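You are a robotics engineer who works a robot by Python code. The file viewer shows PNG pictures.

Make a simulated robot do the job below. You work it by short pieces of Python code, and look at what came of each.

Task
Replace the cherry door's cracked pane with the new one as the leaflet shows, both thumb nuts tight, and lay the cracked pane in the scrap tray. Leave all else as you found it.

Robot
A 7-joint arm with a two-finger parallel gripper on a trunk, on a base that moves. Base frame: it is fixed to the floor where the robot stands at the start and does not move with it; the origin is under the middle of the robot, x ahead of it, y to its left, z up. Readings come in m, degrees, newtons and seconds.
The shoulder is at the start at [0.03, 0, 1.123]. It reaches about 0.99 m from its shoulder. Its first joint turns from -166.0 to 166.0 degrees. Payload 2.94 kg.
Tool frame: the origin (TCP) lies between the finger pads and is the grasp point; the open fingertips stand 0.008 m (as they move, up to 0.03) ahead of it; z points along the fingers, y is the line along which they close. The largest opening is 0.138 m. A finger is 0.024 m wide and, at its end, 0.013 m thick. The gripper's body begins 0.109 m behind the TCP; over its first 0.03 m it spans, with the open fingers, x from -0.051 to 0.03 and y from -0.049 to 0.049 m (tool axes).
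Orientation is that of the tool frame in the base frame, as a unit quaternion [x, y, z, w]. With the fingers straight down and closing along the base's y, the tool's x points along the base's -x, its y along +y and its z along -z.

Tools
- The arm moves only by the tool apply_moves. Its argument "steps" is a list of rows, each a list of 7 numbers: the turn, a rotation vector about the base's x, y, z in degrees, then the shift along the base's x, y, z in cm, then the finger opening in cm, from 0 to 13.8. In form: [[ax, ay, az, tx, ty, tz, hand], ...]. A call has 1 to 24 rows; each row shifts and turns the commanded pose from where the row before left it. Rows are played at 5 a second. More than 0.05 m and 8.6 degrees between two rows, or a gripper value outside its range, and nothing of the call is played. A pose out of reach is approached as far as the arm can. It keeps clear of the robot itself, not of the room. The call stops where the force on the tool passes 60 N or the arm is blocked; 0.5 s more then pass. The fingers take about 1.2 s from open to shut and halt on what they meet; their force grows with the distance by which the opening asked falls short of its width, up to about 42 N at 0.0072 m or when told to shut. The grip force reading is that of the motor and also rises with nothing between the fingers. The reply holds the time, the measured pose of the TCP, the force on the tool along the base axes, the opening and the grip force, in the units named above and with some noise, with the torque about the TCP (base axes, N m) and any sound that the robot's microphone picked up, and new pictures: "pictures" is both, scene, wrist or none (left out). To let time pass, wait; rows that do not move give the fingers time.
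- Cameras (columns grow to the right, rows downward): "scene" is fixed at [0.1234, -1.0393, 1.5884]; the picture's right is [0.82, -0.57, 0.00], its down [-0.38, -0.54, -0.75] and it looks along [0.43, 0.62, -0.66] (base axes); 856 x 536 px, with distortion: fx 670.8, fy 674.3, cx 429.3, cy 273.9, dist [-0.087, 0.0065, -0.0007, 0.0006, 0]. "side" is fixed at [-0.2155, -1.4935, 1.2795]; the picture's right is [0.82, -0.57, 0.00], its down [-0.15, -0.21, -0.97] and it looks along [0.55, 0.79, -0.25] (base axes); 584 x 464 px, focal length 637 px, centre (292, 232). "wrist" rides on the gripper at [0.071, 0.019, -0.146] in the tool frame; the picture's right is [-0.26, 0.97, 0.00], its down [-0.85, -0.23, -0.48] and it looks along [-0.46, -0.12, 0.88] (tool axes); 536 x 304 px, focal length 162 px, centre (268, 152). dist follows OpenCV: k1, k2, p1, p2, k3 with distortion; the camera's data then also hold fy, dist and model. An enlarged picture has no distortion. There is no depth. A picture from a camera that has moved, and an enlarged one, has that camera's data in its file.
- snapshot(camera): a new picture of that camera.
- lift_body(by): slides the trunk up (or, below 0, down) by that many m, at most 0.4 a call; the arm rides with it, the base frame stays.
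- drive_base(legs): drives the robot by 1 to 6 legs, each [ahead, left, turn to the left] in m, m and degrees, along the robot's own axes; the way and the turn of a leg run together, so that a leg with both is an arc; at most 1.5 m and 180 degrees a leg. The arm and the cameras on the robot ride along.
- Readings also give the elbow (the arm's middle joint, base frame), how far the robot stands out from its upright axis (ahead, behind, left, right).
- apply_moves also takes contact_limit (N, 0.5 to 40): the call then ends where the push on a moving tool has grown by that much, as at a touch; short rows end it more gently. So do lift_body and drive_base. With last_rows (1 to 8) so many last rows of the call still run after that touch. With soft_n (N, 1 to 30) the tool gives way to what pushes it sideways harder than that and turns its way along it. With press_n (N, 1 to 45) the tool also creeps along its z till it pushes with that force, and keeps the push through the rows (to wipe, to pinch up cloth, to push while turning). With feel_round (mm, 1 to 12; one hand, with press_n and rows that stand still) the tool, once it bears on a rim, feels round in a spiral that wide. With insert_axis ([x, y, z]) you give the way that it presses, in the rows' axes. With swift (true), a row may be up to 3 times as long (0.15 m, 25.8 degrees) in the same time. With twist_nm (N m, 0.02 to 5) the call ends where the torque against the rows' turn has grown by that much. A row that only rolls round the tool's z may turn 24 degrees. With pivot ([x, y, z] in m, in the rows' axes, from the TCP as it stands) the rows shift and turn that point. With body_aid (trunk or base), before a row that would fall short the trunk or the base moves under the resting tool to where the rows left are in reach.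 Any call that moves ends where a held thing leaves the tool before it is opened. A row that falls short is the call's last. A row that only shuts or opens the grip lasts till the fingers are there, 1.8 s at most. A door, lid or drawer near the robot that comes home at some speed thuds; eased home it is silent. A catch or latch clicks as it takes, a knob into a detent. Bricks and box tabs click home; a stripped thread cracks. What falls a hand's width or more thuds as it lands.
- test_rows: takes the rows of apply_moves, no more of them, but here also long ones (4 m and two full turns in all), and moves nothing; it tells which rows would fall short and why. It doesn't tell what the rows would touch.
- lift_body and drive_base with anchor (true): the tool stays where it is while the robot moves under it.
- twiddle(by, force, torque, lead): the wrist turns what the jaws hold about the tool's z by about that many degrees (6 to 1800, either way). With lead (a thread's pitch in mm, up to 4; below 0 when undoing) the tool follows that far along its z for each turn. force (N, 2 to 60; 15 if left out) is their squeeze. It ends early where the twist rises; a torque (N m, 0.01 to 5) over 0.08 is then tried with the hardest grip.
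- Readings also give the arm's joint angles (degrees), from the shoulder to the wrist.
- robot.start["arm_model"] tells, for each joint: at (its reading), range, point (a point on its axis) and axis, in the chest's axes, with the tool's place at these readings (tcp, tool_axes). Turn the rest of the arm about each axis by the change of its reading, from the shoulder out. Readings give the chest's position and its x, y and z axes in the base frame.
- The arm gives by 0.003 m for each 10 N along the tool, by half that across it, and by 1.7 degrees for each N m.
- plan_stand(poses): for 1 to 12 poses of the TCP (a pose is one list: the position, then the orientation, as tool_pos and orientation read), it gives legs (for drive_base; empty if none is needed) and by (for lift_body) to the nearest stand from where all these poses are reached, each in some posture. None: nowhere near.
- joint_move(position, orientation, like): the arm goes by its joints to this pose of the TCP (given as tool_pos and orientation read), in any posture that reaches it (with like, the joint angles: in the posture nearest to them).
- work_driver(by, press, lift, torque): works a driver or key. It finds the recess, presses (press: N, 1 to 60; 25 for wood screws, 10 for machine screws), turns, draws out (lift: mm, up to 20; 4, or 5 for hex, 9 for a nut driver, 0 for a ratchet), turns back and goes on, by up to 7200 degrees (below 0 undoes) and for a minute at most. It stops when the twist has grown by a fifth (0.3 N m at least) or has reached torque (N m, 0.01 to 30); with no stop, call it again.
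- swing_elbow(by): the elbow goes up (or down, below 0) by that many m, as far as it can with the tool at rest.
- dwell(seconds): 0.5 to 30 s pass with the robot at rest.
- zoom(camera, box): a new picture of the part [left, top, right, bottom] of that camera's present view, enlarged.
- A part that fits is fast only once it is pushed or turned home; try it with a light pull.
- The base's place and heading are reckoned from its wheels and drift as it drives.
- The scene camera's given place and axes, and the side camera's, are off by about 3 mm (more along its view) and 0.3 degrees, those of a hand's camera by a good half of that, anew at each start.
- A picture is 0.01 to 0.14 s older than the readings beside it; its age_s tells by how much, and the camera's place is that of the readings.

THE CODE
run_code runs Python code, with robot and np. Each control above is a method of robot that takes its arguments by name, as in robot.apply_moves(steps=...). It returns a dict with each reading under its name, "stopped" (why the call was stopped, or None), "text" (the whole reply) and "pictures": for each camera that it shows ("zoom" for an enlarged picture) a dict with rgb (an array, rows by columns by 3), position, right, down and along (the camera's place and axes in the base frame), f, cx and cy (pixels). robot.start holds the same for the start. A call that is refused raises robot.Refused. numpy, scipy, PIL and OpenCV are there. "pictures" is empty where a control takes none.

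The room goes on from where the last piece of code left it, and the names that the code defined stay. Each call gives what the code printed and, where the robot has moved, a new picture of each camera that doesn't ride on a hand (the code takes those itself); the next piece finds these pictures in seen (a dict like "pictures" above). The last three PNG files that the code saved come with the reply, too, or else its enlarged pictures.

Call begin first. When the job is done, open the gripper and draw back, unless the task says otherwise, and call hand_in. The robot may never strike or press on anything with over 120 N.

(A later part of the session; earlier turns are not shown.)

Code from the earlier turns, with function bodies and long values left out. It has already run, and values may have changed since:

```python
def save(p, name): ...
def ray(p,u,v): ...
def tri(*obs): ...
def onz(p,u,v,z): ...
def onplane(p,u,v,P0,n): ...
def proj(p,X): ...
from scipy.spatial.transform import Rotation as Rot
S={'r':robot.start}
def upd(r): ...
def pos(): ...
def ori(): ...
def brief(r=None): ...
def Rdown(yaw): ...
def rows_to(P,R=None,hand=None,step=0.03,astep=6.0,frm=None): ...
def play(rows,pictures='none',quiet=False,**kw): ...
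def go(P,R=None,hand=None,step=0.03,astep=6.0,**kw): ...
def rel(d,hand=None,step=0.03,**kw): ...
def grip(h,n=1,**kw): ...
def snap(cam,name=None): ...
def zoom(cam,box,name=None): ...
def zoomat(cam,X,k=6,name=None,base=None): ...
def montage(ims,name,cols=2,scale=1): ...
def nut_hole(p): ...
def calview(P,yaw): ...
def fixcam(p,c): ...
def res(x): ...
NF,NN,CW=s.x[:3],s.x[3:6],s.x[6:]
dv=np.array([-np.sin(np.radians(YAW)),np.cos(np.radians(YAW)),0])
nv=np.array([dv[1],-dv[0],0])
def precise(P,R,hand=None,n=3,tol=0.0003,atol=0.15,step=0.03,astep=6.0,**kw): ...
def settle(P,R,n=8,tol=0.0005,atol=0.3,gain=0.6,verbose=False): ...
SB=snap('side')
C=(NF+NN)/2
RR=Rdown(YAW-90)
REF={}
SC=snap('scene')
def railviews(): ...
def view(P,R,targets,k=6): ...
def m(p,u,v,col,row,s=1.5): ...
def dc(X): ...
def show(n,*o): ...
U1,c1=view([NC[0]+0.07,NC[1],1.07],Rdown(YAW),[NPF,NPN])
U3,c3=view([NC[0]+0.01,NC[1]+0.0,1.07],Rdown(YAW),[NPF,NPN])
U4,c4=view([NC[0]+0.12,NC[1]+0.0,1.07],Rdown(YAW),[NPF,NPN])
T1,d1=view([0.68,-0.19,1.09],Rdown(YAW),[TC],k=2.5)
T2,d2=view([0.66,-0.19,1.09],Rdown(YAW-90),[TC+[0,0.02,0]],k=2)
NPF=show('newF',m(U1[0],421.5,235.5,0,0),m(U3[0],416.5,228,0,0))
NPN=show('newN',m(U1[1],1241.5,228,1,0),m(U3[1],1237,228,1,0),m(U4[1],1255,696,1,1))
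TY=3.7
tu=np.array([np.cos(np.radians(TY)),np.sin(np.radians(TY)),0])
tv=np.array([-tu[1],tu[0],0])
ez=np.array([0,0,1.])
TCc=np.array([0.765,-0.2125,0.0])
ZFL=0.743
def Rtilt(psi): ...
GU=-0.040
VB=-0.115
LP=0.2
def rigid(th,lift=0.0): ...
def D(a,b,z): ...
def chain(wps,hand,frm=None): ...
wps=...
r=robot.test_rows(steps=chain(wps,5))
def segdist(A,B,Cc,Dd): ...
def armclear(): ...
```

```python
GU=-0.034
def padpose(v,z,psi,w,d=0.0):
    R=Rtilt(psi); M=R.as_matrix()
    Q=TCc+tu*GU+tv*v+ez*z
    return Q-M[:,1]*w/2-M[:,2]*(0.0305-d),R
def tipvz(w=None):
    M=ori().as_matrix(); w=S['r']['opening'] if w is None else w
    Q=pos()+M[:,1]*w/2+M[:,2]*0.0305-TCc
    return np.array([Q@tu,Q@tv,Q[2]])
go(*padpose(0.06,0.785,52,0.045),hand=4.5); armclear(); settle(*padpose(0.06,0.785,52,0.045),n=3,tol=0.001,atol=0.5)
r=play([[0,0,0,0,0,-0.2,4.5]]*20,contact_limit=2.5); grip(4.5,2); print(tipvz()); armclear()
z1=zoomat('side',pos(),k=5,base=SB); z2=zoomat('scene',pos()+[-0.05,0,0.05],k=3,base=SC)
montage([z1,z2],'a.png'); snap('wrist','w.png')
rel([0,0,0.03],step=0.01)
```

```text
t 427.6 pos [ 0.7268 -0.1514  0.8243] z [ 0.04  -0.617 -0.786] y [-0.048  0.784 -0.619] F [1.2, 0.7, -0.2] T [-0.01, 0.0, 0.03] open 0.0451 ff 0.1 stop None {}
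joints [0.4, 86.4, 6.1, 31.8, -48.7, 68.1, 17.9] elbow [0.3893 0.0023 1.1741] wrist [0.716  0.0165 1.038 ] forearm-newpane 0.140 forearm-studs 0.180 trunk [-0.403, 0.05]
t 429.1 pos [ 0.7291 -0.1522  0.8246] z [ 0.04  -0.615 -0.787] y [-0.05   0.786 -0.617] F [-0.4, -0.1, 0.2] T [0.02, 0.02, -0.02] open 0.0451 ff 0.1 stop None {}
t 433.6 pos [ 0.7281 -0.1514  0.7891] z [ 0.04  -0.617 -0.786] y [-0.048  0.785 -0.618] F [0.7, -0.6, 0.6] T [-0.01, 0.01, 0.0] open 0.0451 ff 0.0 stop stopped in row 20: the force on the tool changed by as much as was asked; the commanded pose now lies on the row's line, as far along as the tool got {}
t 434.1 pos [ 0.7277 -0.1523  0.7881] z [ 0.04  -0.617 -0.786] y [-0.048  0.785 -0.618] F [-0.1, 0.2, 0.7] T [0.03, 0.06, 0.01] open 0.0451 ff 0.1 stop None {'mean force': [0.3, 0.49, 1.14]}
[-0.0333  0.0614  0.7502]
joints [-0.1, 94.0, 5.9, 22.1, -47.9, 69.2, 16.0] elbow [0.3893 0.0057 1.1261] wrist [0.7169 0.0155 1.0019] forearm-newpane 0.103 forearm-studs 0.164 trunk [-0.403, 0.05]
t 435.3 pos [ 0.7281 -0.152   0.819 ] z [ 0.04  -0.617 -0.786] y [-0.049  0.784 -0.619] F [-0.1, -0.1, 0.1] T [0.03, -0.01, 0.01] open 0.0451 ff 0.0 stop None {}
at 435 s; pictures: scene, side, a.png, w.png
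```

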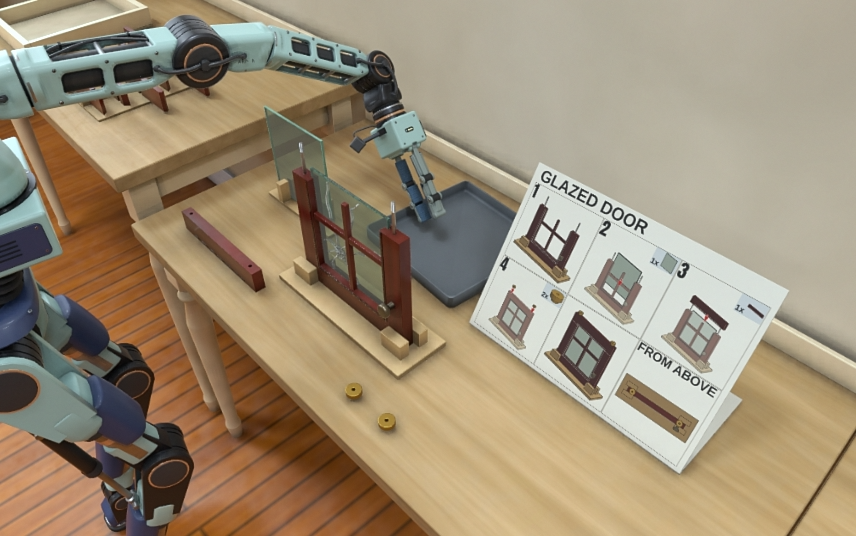

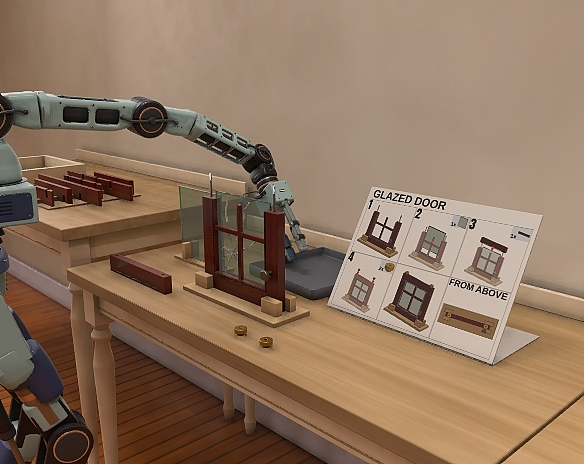

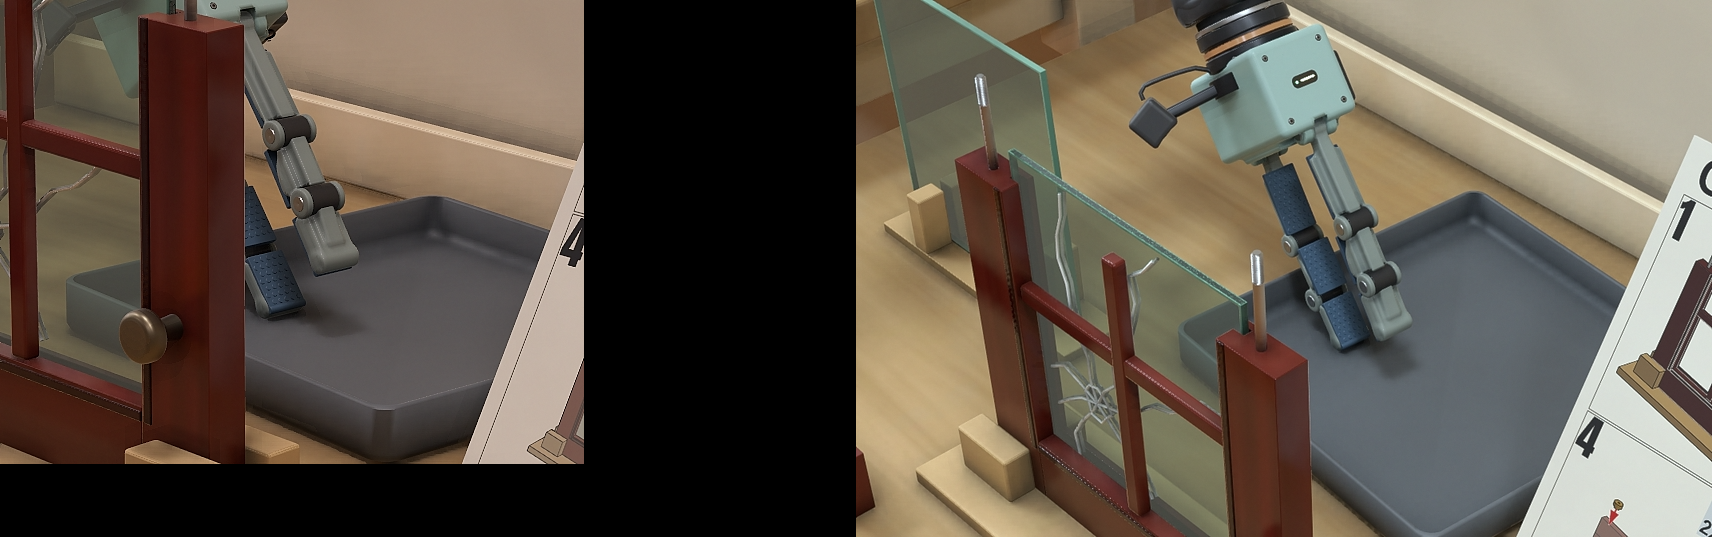

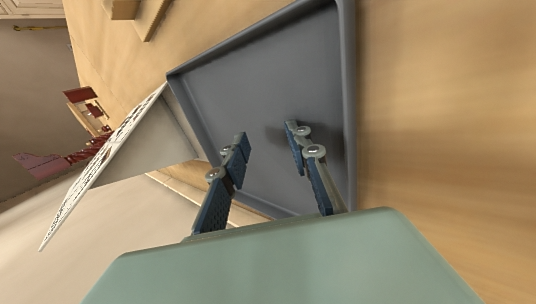

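```python
go(*rigid(55,0.05),quiet=True); go([0.66,-0.13,1.10],Rtilt(75),hand=2.5,quiet=True)
GA=0.028; GB=0.0036
go(D(GA,GB,1.09),RR); go(D(GA,GB,1.04),RR,step=0.02); settle(D(GA,GB,1.04),RR,n=5,tol=0.0008,atol=0.4)
go(D(GA,GB,0.996),None,step=0.008,contact_limit=4); settle(D(GA,GB,0.994),RR,n=8,tol=0.0007,atol=0.3)
z1=zoomat('side',D(0.01,0,0.98),k=6,base=SB); z2=zoomat('wrist',D(GA,GB,0.98),k=3)
montage([z1,z2],'a.png',scale=1.3); print(dc(pos()))
```

```text
t 441.9 pos [ 0.507  -0.2303  1.0898] z [ 0.008  0.003 -1.   ] y [0.989 0.147 0.009] F [-0.3, 1.0, 0.0] T [-0.02, -0.01, -0.02] open 0.0251 ff 0.0 stop None {}
t 442.8 pos [ 0.5018 -0.2295  1.0381] z [-0.005  0.004 -1.   ] y [ 0.988  0.152 -0.004] F [-0.3, -0.1, 0.4] T [0.01, 0.02, -0.02] open 0.0251 ff 0.2 stop None {}
t 445.3 pos [ 0.5039 -0.2306  1.0395] z [ 0.003  0.    -1.   ] y [0.988 0.155 0.003] F [-0.2, -0.4, -0.2] T [0.0, 0.02, 0.01] open 0.0251 ff 0.0 stop None {}
t 447.4 pos [ 0.5028 -0.2306  0.9959] z [ 0.002 -0.001 -1.   ] y [0.988 0.155 0.001] F [0.3, -1.0, 0.2] T [-0.03, 0.02, 0.0] open 0.0251 ff 0.4 stop None {}
t 451.8 pos [ 0.5051 -0.2298  0.9939] z [-0.002  0.001 -1.   ] y [ 0.989  0.148 -0.001] F [-0.3, 0.2, 0.3] T [0.04, -0.01, 0.02] open 0.0251 ff 0.0 stop None {}
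[ 28.0352   4.8343 993.9   ]
at 452 s; pictures: scene, side, a.png
```

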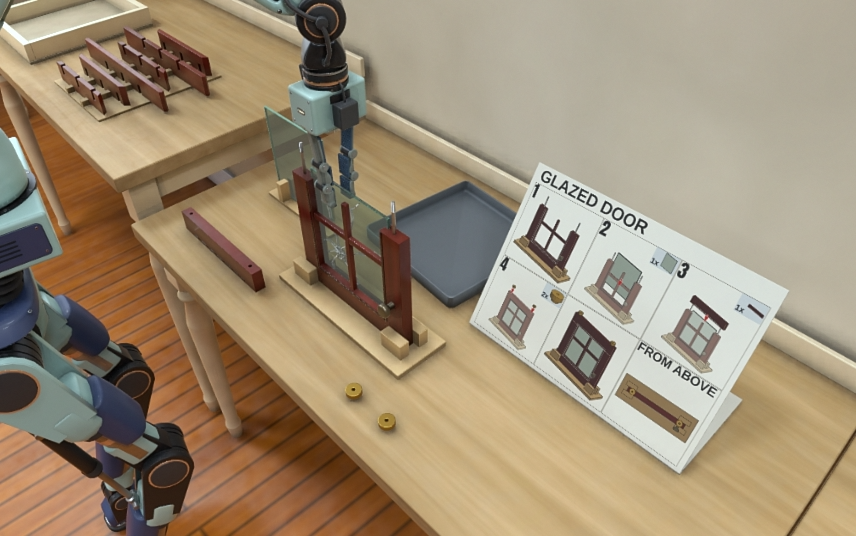

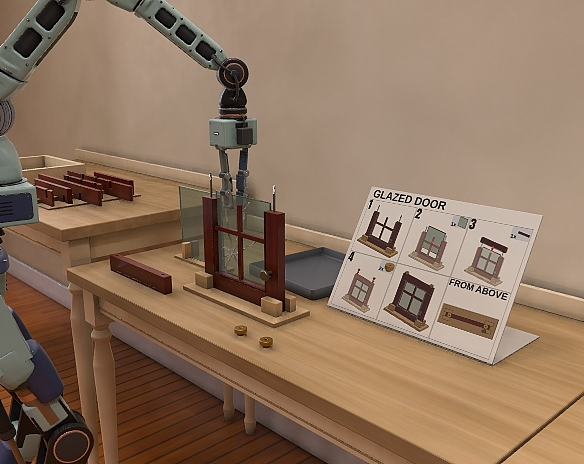

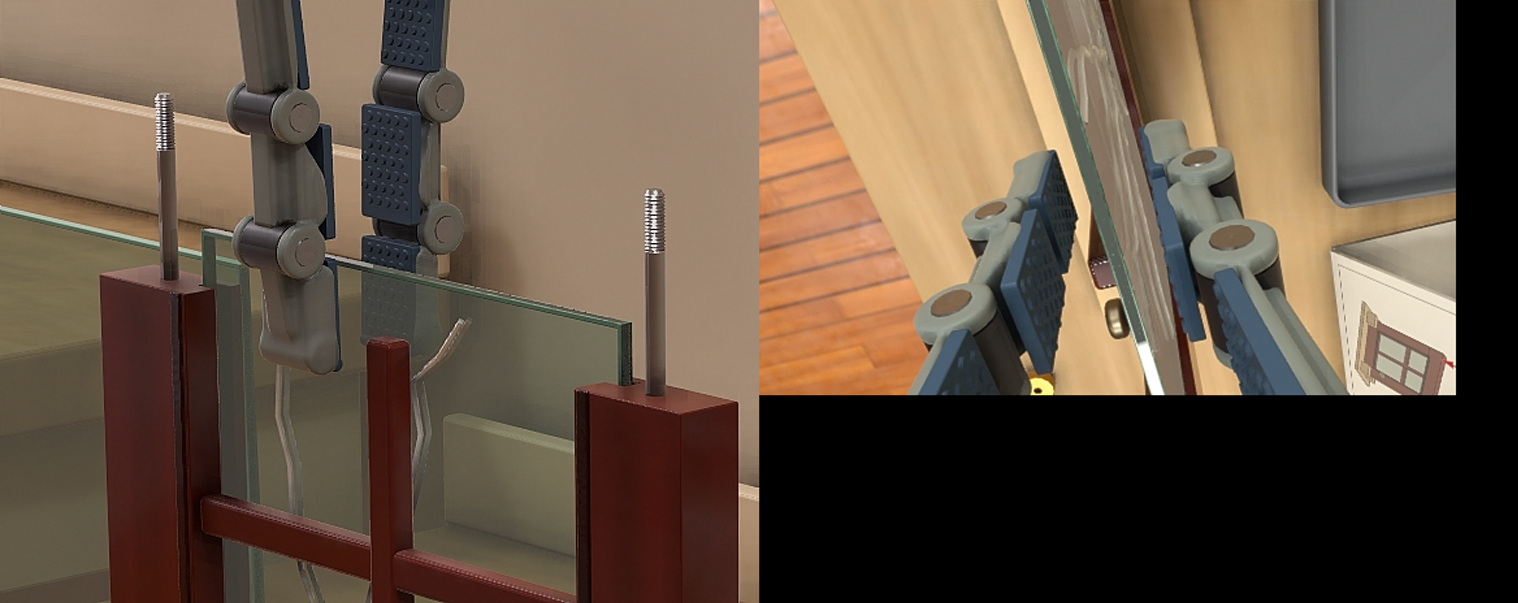

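```python
play([list(np.r_[0,0,0,-nv*0.06,1.2]),[0,0,0,0,0,0,1.2]]); grip(0.7,1); grip(0,1); grip(0,3); print(dc(pos()))
def paneviews():
    d={'pose':(pos(),ori())}
    d['w']=zoom('wrist',[190,0,280,51]); d['w2']=zoom('wrist',[230,165,320,216]); d['wb']=snap('wrist')
    return d
REF['p0']=paneviews()
r=play([[0,0,0,0,0,0.25,0]]*8,contact_limit=12); grip(0,3); print(dc(pos()))
r=play([[0,0,0,0,0,0.45,0]]*10,contact_limit=8); grip(0,3); print(dc(pos()))
REF['p1']=paneviews()
montage([REF['p0']['w'],REF['p0']['w2'],REF['p1']['w'],REF['p1']['w2']],'a.png')
```

```text
t 452.6 pos [ 0.5028 -0.2304  0.994 ] z [-0.002  0.001 -1.   ] y [ 0.989  0.148 -0.001] F [0.4, 0.5, -0.3] T [-0.04, 0.03, 0.02] open 0.0121 ff 0.1 stop None {}
t 453.2 pos [ 0.5028 -0.2304  0.9941] z [-0.002  0.001 -1.   ] y [ 0.989  0.148 -0.001] F [-0.3, -0.5, -0.6] T [-0.05, 0.0, -0.02] open 0.0067 ff 0.5 stop None {'mean force': [0.21, 0.13, 0.34]}
t 454.0 pos [ 0.5033 -0.2303  0.994 ] z [-0.001 -0.002 -1.   ] y [ 0.988  0.152 -0.002] F [0.0, -0.4, -0.2] T [0.0, 0.0, 0.04] open 0.004 ff 40.1 stop None {'mean force': [0.26, -0.02, -0.27]}
t 454.7 pos [ 0.5033 -0.2303  0.994 ] z [-0.001 -0.002 -1.   ] y [ 0.988  0.152 -0.002] F [-0.6, -0.7, 0.9] T [0.09, 0.01, 0.02] open 0.004 ff 39.8 stop None {'mean force': [0.14, 0.13, -0.09]}
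[ 27.8132   2.9793 994.    ]
t 456.7 pos [ 0.5026 -0.231   1.0133] z [ 0.    -0.006 -1.   ] y [ 0.989  0.15  -0.   ] F [1.0, 0.0, -2.4] T [0.13, -0.05, -0.03] open 0.004 ff 40.2 stop None {}
t 457.3 pos [ 0.5026 -0.2313  1.013 ] z [ 0.    -0.006 -1.   ] y [ 0.989  0.15  -0.   ] F [2.3, 0.3, -4.9] T [0.08, -0.03, 0.0] open 0.004 ff 39.7 stop None {'mean force': [1.13, 0.33, -4.04]}
[  26.9306    2.1361 1013.    ]
t 459.8 pos [ 0.5034 -0.2301  1.0585] z [ 0.    -0.003 -1.   ] y [ 0.988  0.152 -0.   ] F [0.3, -0.1, -3.7] T [0.13, 0.04, 0.0] open 0.004 ff 39.8 stop None {}
t 460.4 pos [ 0.5035 -0.2302  1.0581] z [-0.003 -0.003 -1.   ] y [ 0.988  0.152 -0.003] F [0.3, 0.2, -3.7] T [0.08, 0.03, -0.02] open 0.004 ff 39.9 stop None {'mean force': [0.21, 0.25, -4.02]}
[  27.8818    3.1922 1058.1   ]
at 460 s; pictures: scene, side, a.png
```

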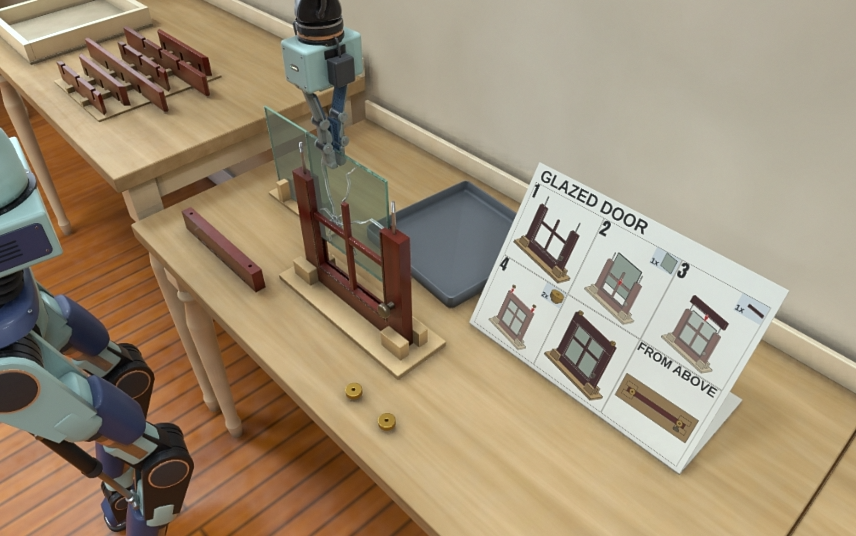

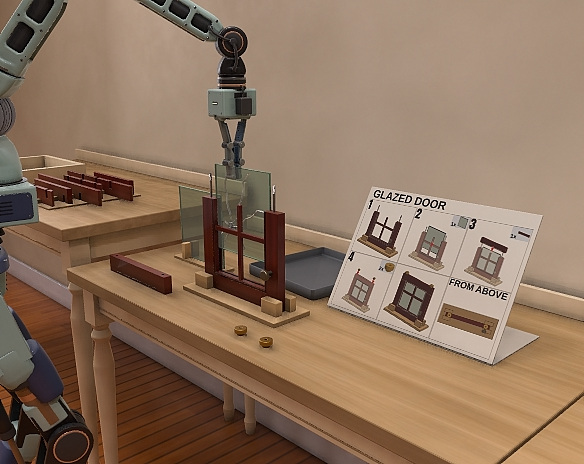

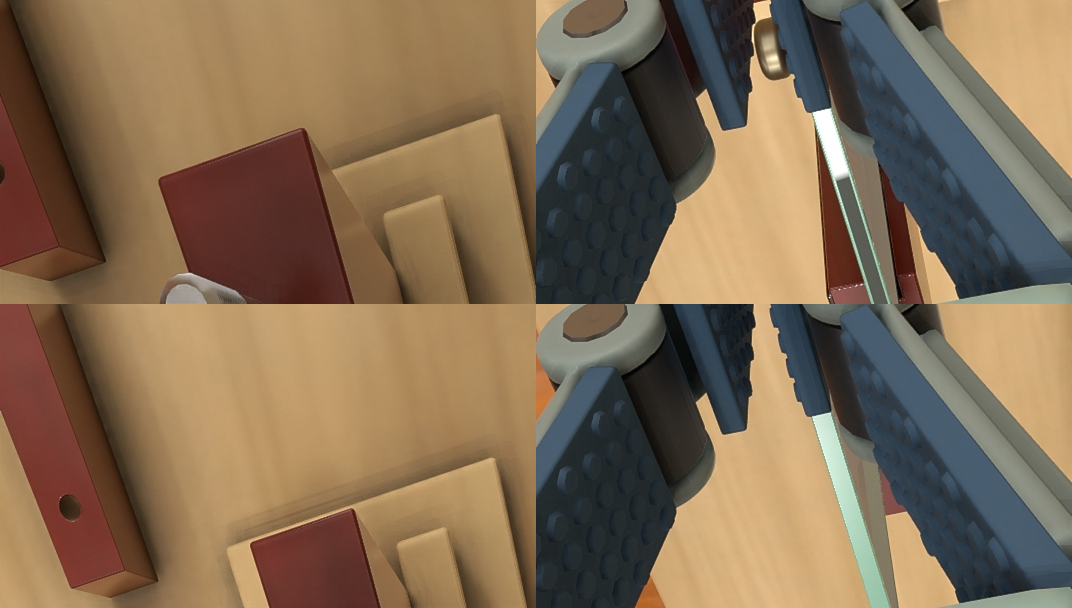

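```python
r=play([[0,0,0,0,0,0.5,0]]*21,contact_limit=8); grip(0,3); print(dc(pos()))
GF=D(0.094,0.0036,0.976); GN=D(-0.094,0.0036,0.976)
def gviews():
    d={'pose':(pos(),ori())}
    b=snap('wrist'); d['wb']=b
    d['wF']=zoomat('wrist',GF,k=6,base=b); d['wN']=zoomat('wrist',GN,k=6,base=b)
    d['siF']=zoomat('side',GF,k=6,base=SB); d['siN']=zoomat('side',GN,k=6,base=SB)
    d['scF']=zoom('scene',[242,130,385,220]); d['scN']=zoom('scene',[318,185,461,275])
    return d
def crop(p,w=400,h=300,c=None):
    im=p['rgb']; H,Wd=im.shape[:2]; cx,cy=c or (Wd//2,H//2)
    return im[max(0,cy-h//2):cy+h//2,max(0,cx-w//2):cx+w//2]
def gshow(d,name):
    montage([crop(d[k]) for k in ('wF','siF','scF','wN','siN','scN')],name,cols=3,scale=1.4)
REF['g0']=d=gviews(); gshow(d,'a.png'); save(d['wb'],'w.png')
```

```text
t 465.0 pos [ 0.5046 -0.2305  1.1633] z [ 0.    -0.003 -1.   ] y [ 0.988  0.152 -0.   ] F [-0.3, 0.4, -4.1] T [0.09, 0.01, 0.0] open 0.004 ff 40.1 stop None {}
t 465.7 pos [ 0.5046 -0.2305  1.1629] z [-0.003 -0.003 -1.   ] y [ 0.988  0.152 -0.003] F [0.3, 0.4, -3.7] T [0.13, 0.05, 0.02] open 0.004 ff 40.0 stop None {'mean force': [0.22, 0.02, -3.68]}
[  27.4189    4.2341 1162.9   ]
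at 466 s; pictures: scene, side, a.png, w.png
```

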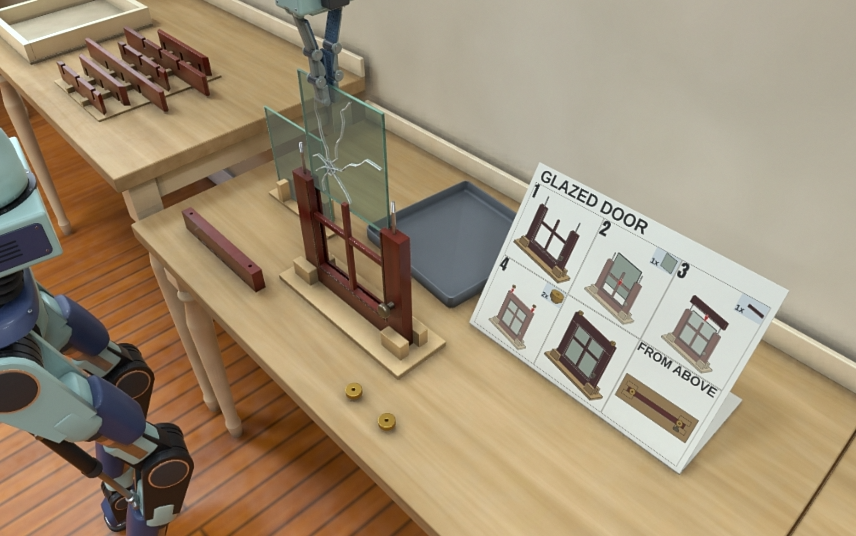

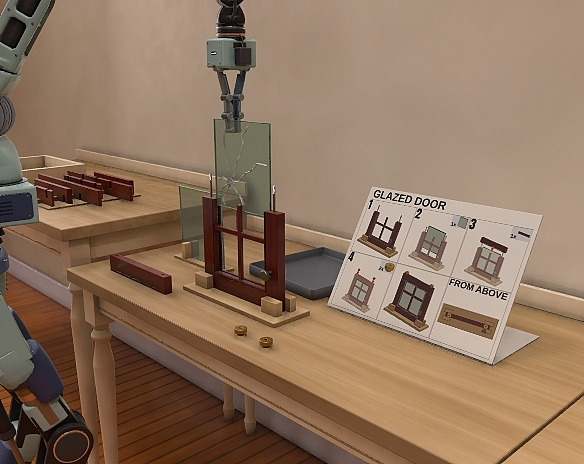

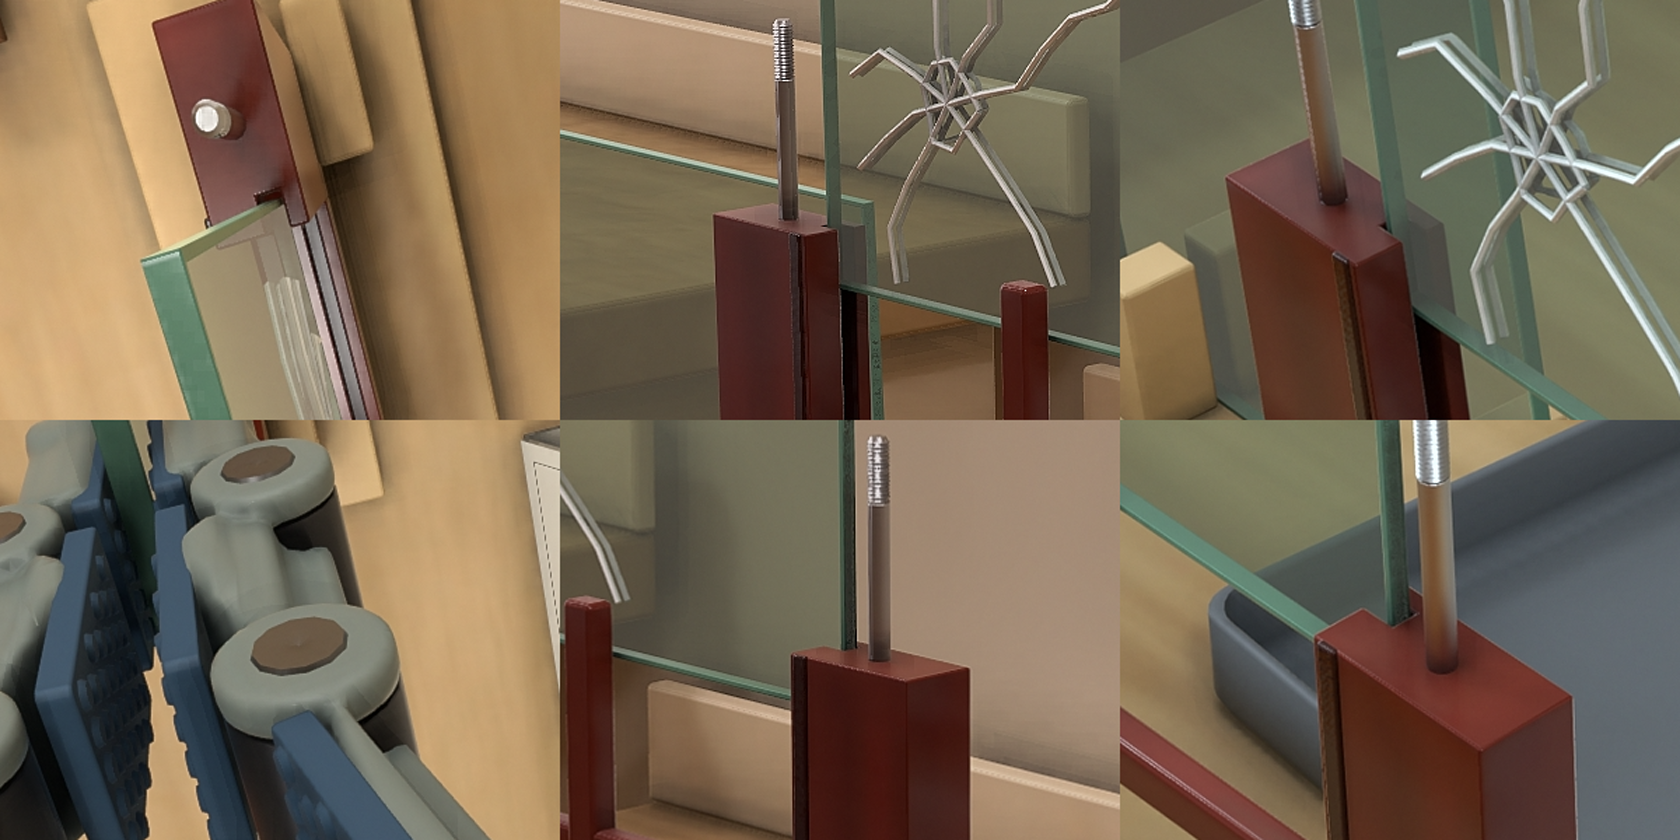

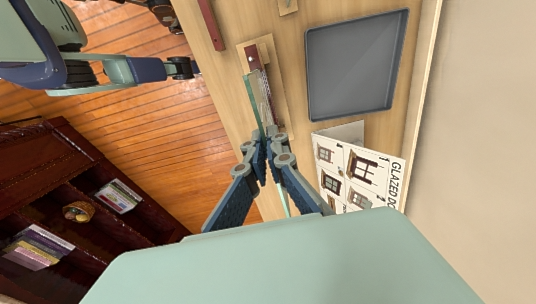

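```python
r=play([[0,0,0,0,0,0.4,0]]*5,contact_limit=8); grip(0,3); print(dc(pos()))
REF['g1']=d=gviews(); gshow(d,'a.png')
```

```text
t 467.2 pos [ 0.5025 -0.2311  1.1844] z [-0.003 -0.003 -1.   ] y [ 0.988  0.152 -0.003] F [1.2, 1.1, -4.1] T [0.08, 0.0, 0.0] open 0.004 ff 39.7 stop None {}
t 467.9 pos [ 0.5027 -0.2312  1.1843] z [-0.003 -0.003 -1.   ] y [ 0.988  0.152 -0.003] F [0.9, 1.0, -3.5] T [0.13, 0.02, -0.01] open 0.004 ff 39.7 stop None {'mean force': [-0.21, 0.38, -3.88]}
[  27.0143    2.2501 1184.3   ]
at 468 s; pictures: scene, side, a.png
```

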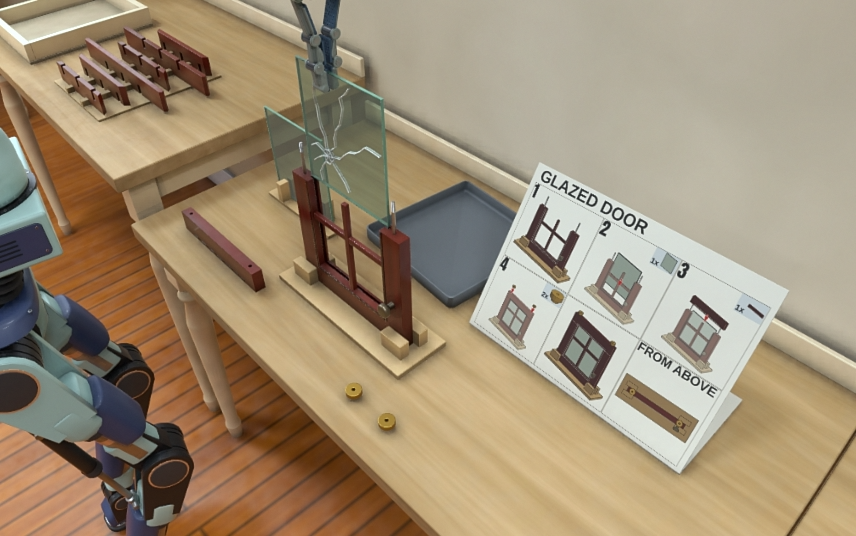

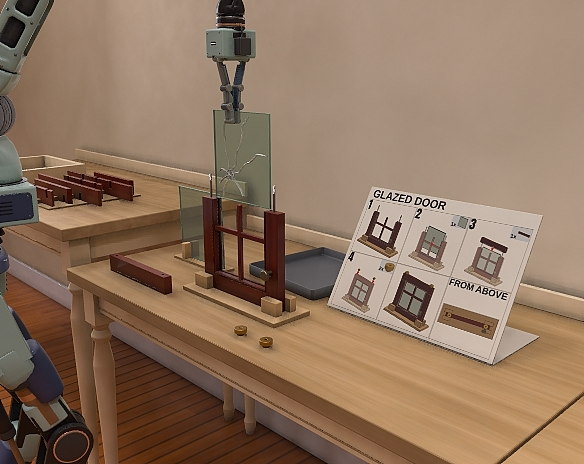

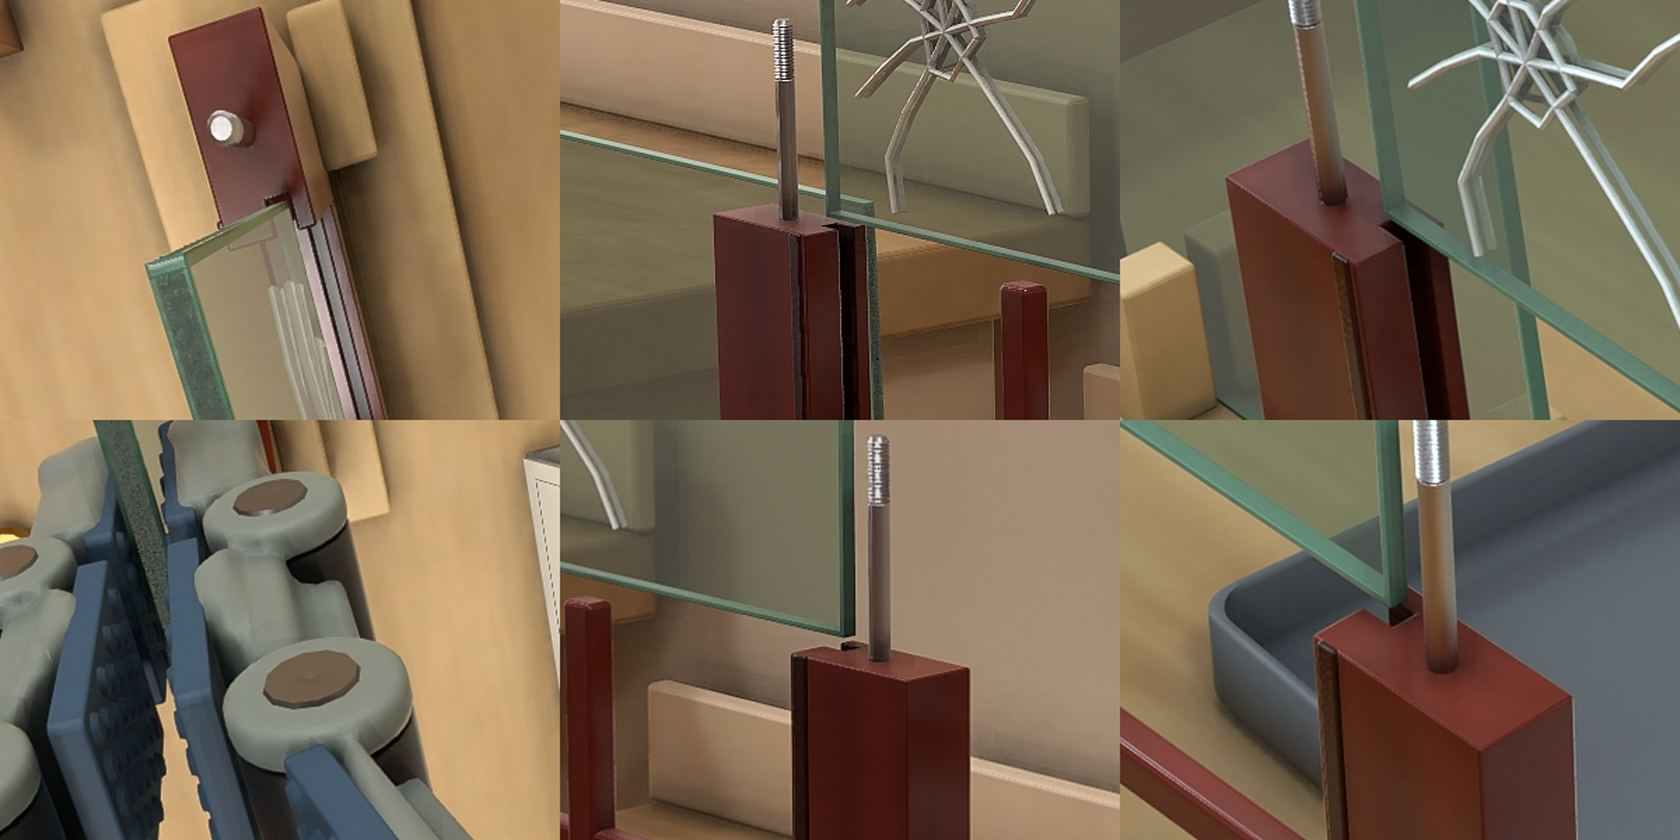

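```python
LP=0.204
play([[0,0,0,0,0,0.8,0]]*8,contact_limit=6)
go([0.60,-0.18,1.245],RR,step=0.02)
go([0.655,-0.13,1.225],Rtilt(80),step=0.02,astep=4); armclear()
VB=-0.085
go(*rigid(62,0.14),step=0.02,astep=3); armclear()
go(*rigid(55,0.05),step=0.015,astep=3); armclear(); grip(0,2)
snap('wrist','w.png')
zoomat('scene',pos()+[0,-0.05,-0.08],k=2.5,base=SC,name='a.png')
```

```text
t 470.9 pos [ 0.5044 -0.2306  1.2486] z [ 0.    -0.003 -1.   ] y [ 0.988  0.152 -0.   ] F [-0.2, -0.4, -3.6] T [0.12, 0.0, 0.05] open 0.004 ff 40.1 stop None {}
t 472.5 pos [ 0.5969 -0.1805  1.2439] z [-0.003 -0.003 -1.   ] y [ 0.988  0.152 -0.003] F [0.1, 0.3, -3.3] T [0.13, 0.02, 0.05] open 0.004 ff 40.1 stop None {}
t 477.2 pos [ 0.6559 -0.1293  1.2252] z [ 0.007 -0.173 -0.985] y [-0.056  0.983 -0.173] F [0.1, 0.3, -3.5] T [0.02, 0.06, 0.0] open 0.004 ff 40.3 stop None {}
joints [11.8, 48.4, 14.5, 32.1, -21.1, 99.0, -9.0] elbow [ 0.316  -0.0512  1.3967] wrist [ 0.654  -0.0822  1.4931] forearm-newpane 0.505 forearm-studs 0.407 trunk [-0.403, 0.05]
t 480.4 pos [ 0.7298 -0.2036  1.0658] z [ 0.031 -0.467 -0.884] y [-0.058  0.882 -0.468] F [0.8, -0.8, -3.3] T [0.18, 0.13, 0.01] open 0.004 ff 40.1 stop None {}
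joints [8.3, 66.6, 8.4, 27.1, -35.5, 83.0, -5.8] elbow [ 0.372  -0.0448  1.2955] wrist [ 0.7214 -0.0766  1.3062] forearm-newpane 0.356 forearm-studs 0.281 trunk [-0.403, 0.05]
t 482.3 pos [ 0.7284 -0.1841  0.9598] z [ 0.034 -0.57  -0.821] y [-0.056  0.819 -0.571] F [0.3, -0.1, -4.4] T [0.21, 0.11, -0.02] open 0.004 ff 40.4 stop None {}
joints [3.4, 69.8, 2.9, 40.6, -40.1, 70.7, 7.9] elbow [ 0.3797 -0.0179  1.2756] wrist [ 0.719  -0.0292  1.1832] forearm-newpane 0.265 forearm-studs 0.240 trunk [-0.403, 0.05]
t 482.8 pos [ 0.7279 -0.1849  0.9618] z [ 0.032 -0.572 -0.82 ] y [-0.055  0.818 -0.573] F [-0.3, -0.1, -4.6] T [0.2, 0.15, -0.04] open 0.004 ff 39.7 stop None {'mean force': [0.14, 0.07, -3.76]}
at 483 s; pictures: scene, side, w.png, a.png
```

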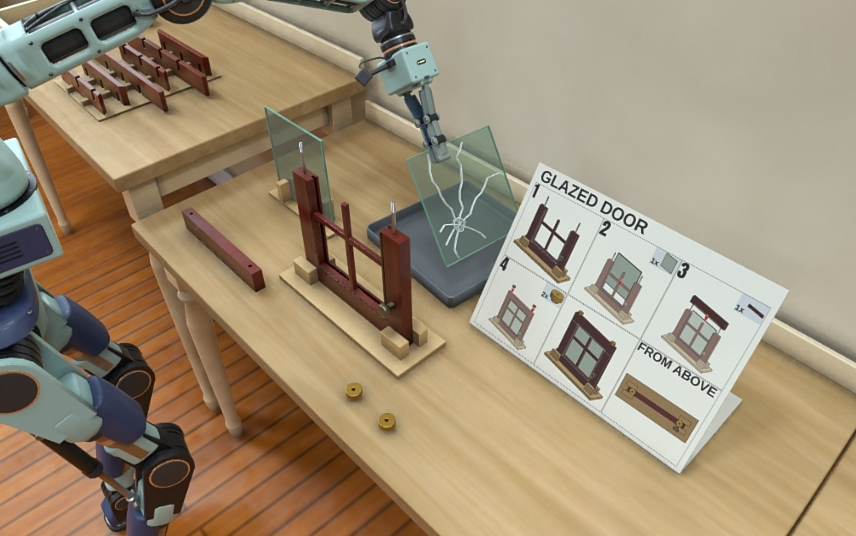

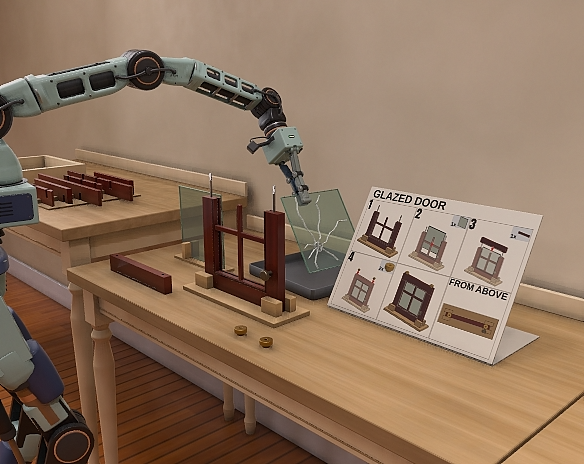

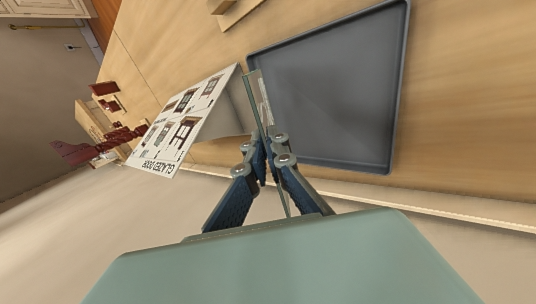

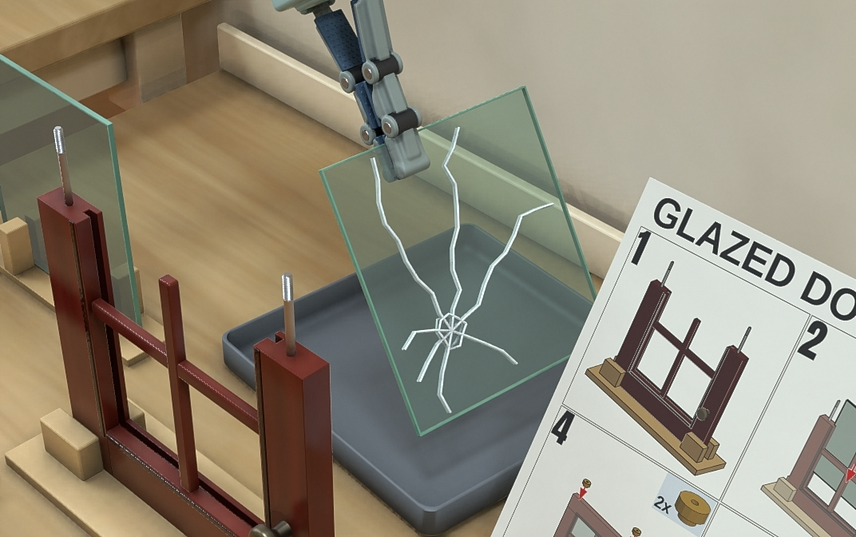

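```python
VB=-0.114
go(*rigid(48,0.035),step=0.012,astep=2,contact_limit=4)
go(*rigid(48,0.012),step=0.006,contact_limit=3); settle(*rigid(48,0.012),n=3,tol=0.001,atol=0.5)
r=play([[0,0,0,0,0,-0.15,0]]*14,contact_limit=2); grip(0,3)
def botedge():
    M=ori().as_matrix(); Q=pos()+M[:,2]*LP-TCc; return np.array([Q@tu,Q@tv,Q[2]])
print(botedge())
b=snap('wrist'); zw=zoomat('wrist',TCc+tu*-0.1+tv*VB+ez*0.745,k=5,base=b)
zs=zoomat('scene',TCc+tu*-0.07+tv*VB+ez*0.76,k=5,base=SC)
montage([zw,zs],'a.png')
```

```text
t 484.4 pos [ 0.7303 -0.1928  0.9312] z [ 0.05  -0.666 -0.745] y [-0.053  0.743 -0.668] F [-0.1, -0.4, -3.8] T [0.25, 0.13, 0.01] open 0.004 ff 40.0 stop None {}
t 485.8 pos [ 0.7298 -0.192   0.9087] z [ 0.043 -0.669 -0.742] y [-0.05  0.74 -0.67] F [-0.3, -0.1, -4.0] T [0.28, 0.15, 0.01] open 0.004 ff 39.9 stop None {}
t 485.8 pos [ 0.7298 -0.192   0.9087] z [ 0.043 -0.669 -0.742] y [-0.05  0.74 -0.67] F [-0.3, -0.1, -4.0] T [0.28, 0.15, 0.01] open 0.004 ff 39.9 stop None {}
t 488.3 pos [ 0.7312 -0.1911  0.8973] z [ 0.044 -0.674 -0.738] y [-0.047  0.736 -0.675] F [0.1, -0.4, -2.7] T [0.06, 0.01, 0.01] open 0.004 ff 40.5 stop stopped in row 10: the force on the tool changed by as much as was asked; the commanded pose now lies on the row's line, as far along as the tool got {}
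t 489.7 pos [ 0.7318 -0.1908  0.8968] z [ 0.043 -0.674 -0.738] y [-0.043  0.737 -0.675] F [0.1, -0.6, -1.9] T [0.02, 0.03, -0.03] open 0.004 ff 39.8 stop None {'mean force': [-0.16, 0.0, -2.48]}
[-0.0319 -0.1139  0.7463]
at 490 s; pictures: scene, side, a.png
```

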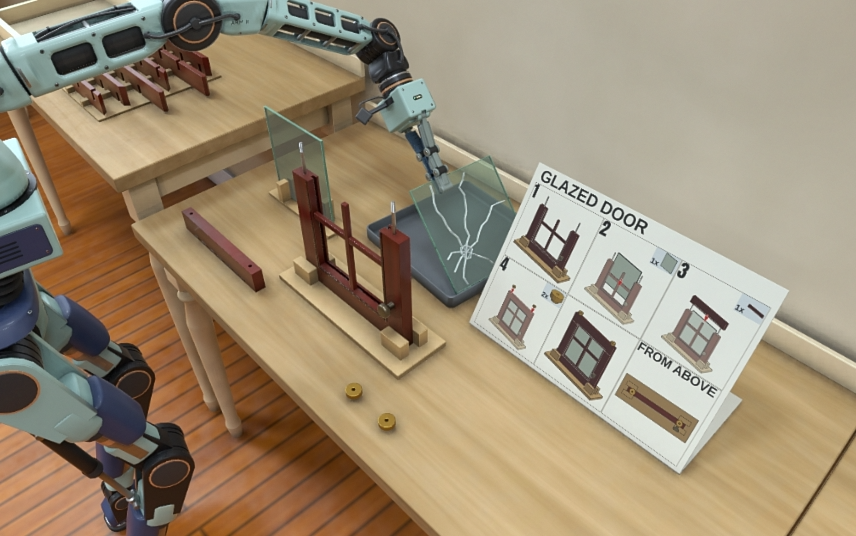

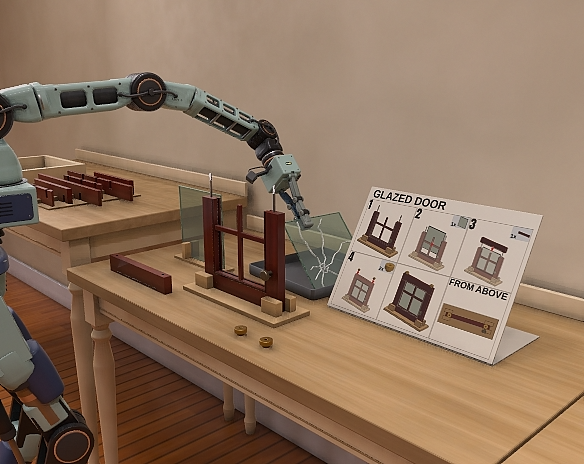

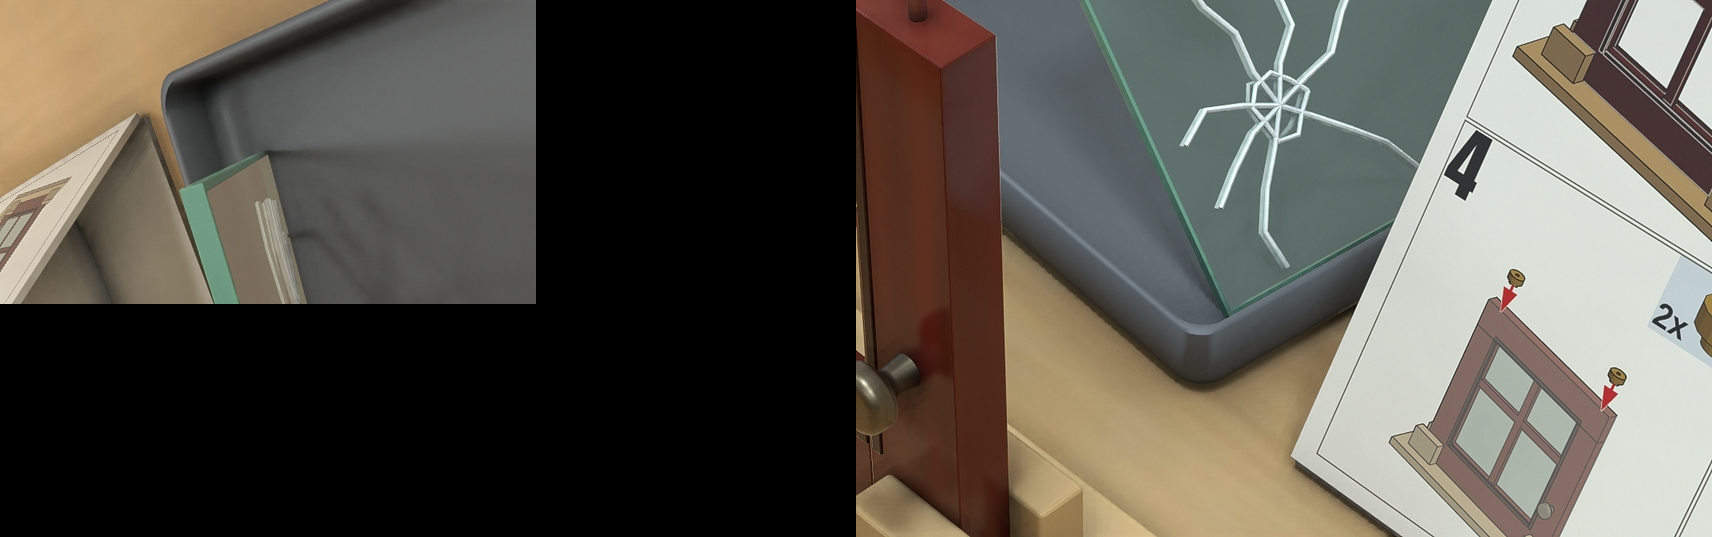

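```python
def tc(X): X=X-TCc; return np.array([X@tu,X@tv,X[2]])
q=fixcam(zw,CW)
print('corner',tc(onz(q,266,153,0.744)),'wall foot',tc(onz(q,216,150,0.746)),'rim in',tc(onz(q,178,150,0.765)),'rim out',tc(onz(q,171,150,0.765)))
VB=-0.1195
play(rows_to(rigid(47.5,0.002)[0]+tu*0.001,None,step=0.002),contact_limit=2.5)
for th in (43,38,34):
    go(*rigid(th,0.0005),step=0.005,astep=1.2,quiet=True); grip(0,3); print(botedge())
armclear()
b=snap('wrist'); zw=zoomat('wrist',TCc+tu*-0.1+tv*VB+ez*0.745,k=5,base=b)
zs=zoomat('scene',TCc+tu*-0.03+tv*0+ez*0.80,k=3,base=SC)
montage([zw,zs],'a.png')
```

```text
corner [-0.1012 -0.1135  0.744 ] wall foot [-0.1075 -0.1389  0.746 ] rim in [-0.1113 -0.139   0.765 ] rim out [-0.1121 -0.1432  0.765 ]
t 491.1 pos [ 0.7284 -0.1961  0.8969] z [ 0.046 -0.675 -0.736] y [-0.046  0.735 -0.677] F [-0.1, 0.5, -1.5] T [0.0, 0.02, 0.02] open 0.004 ff 39.6 stop stopped in row 3: the force on the tool changed by as much as was asked; the commanded pose now lies on the row's line, as far along as the tool got {}
t 493.0 pos [ 0.7289 -0.1846  0.8848] z [ 0.044 -0.732 -0.68 ] y [-0.042  0.678 -0.733] F [0.7, 0.0, -2.6] T [-0.05, 0.01, -0.03] open 0.004 ff 39.7 stop None {'mean force': [-0.1, 0.12, -1.37]}
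[-0.0348 -0.1195  0.7461]
t 495.1 pos [ 0.7291 -0.1726  0.8718] z [ 0.047 -0.786 -0.616] y [-0.037  0.615 -0.787] F [-0.3, -0.4, -2.4] T [0.06, 0.04, -0.01] open 0.004 ff 40.2 stop None {'mean force': [-0.51, -0.01, -1.5]}
[-0.034  -0.1185  0.7461]
t 496.9 pos [ 0.729  -0.1657  0.8585] z [ 0.056 -0.827 -0.56 ] y [-0.038  0.559 -0.829] F [0.9, -0.5, -1.5] T [0.06, 0.05, -0.05] open 0.004 ff 40.1 stop None {'mean force': [0.25, 0.16, -2.25]}
[-0.0323 -0.12    0.7443]
joints [-7.1, 90.5, -9.1, 27.4, -49.3, 73.9, 22.9] elbow [0.3846 0.0391 1.1428] wrist [0.7137 0.0591 1.0108] forearm-newpane 0.114 forearm-studs 0.203 trunk [-0.402, 0.052]
at 497 s; pictures: scene, side, a.png
```

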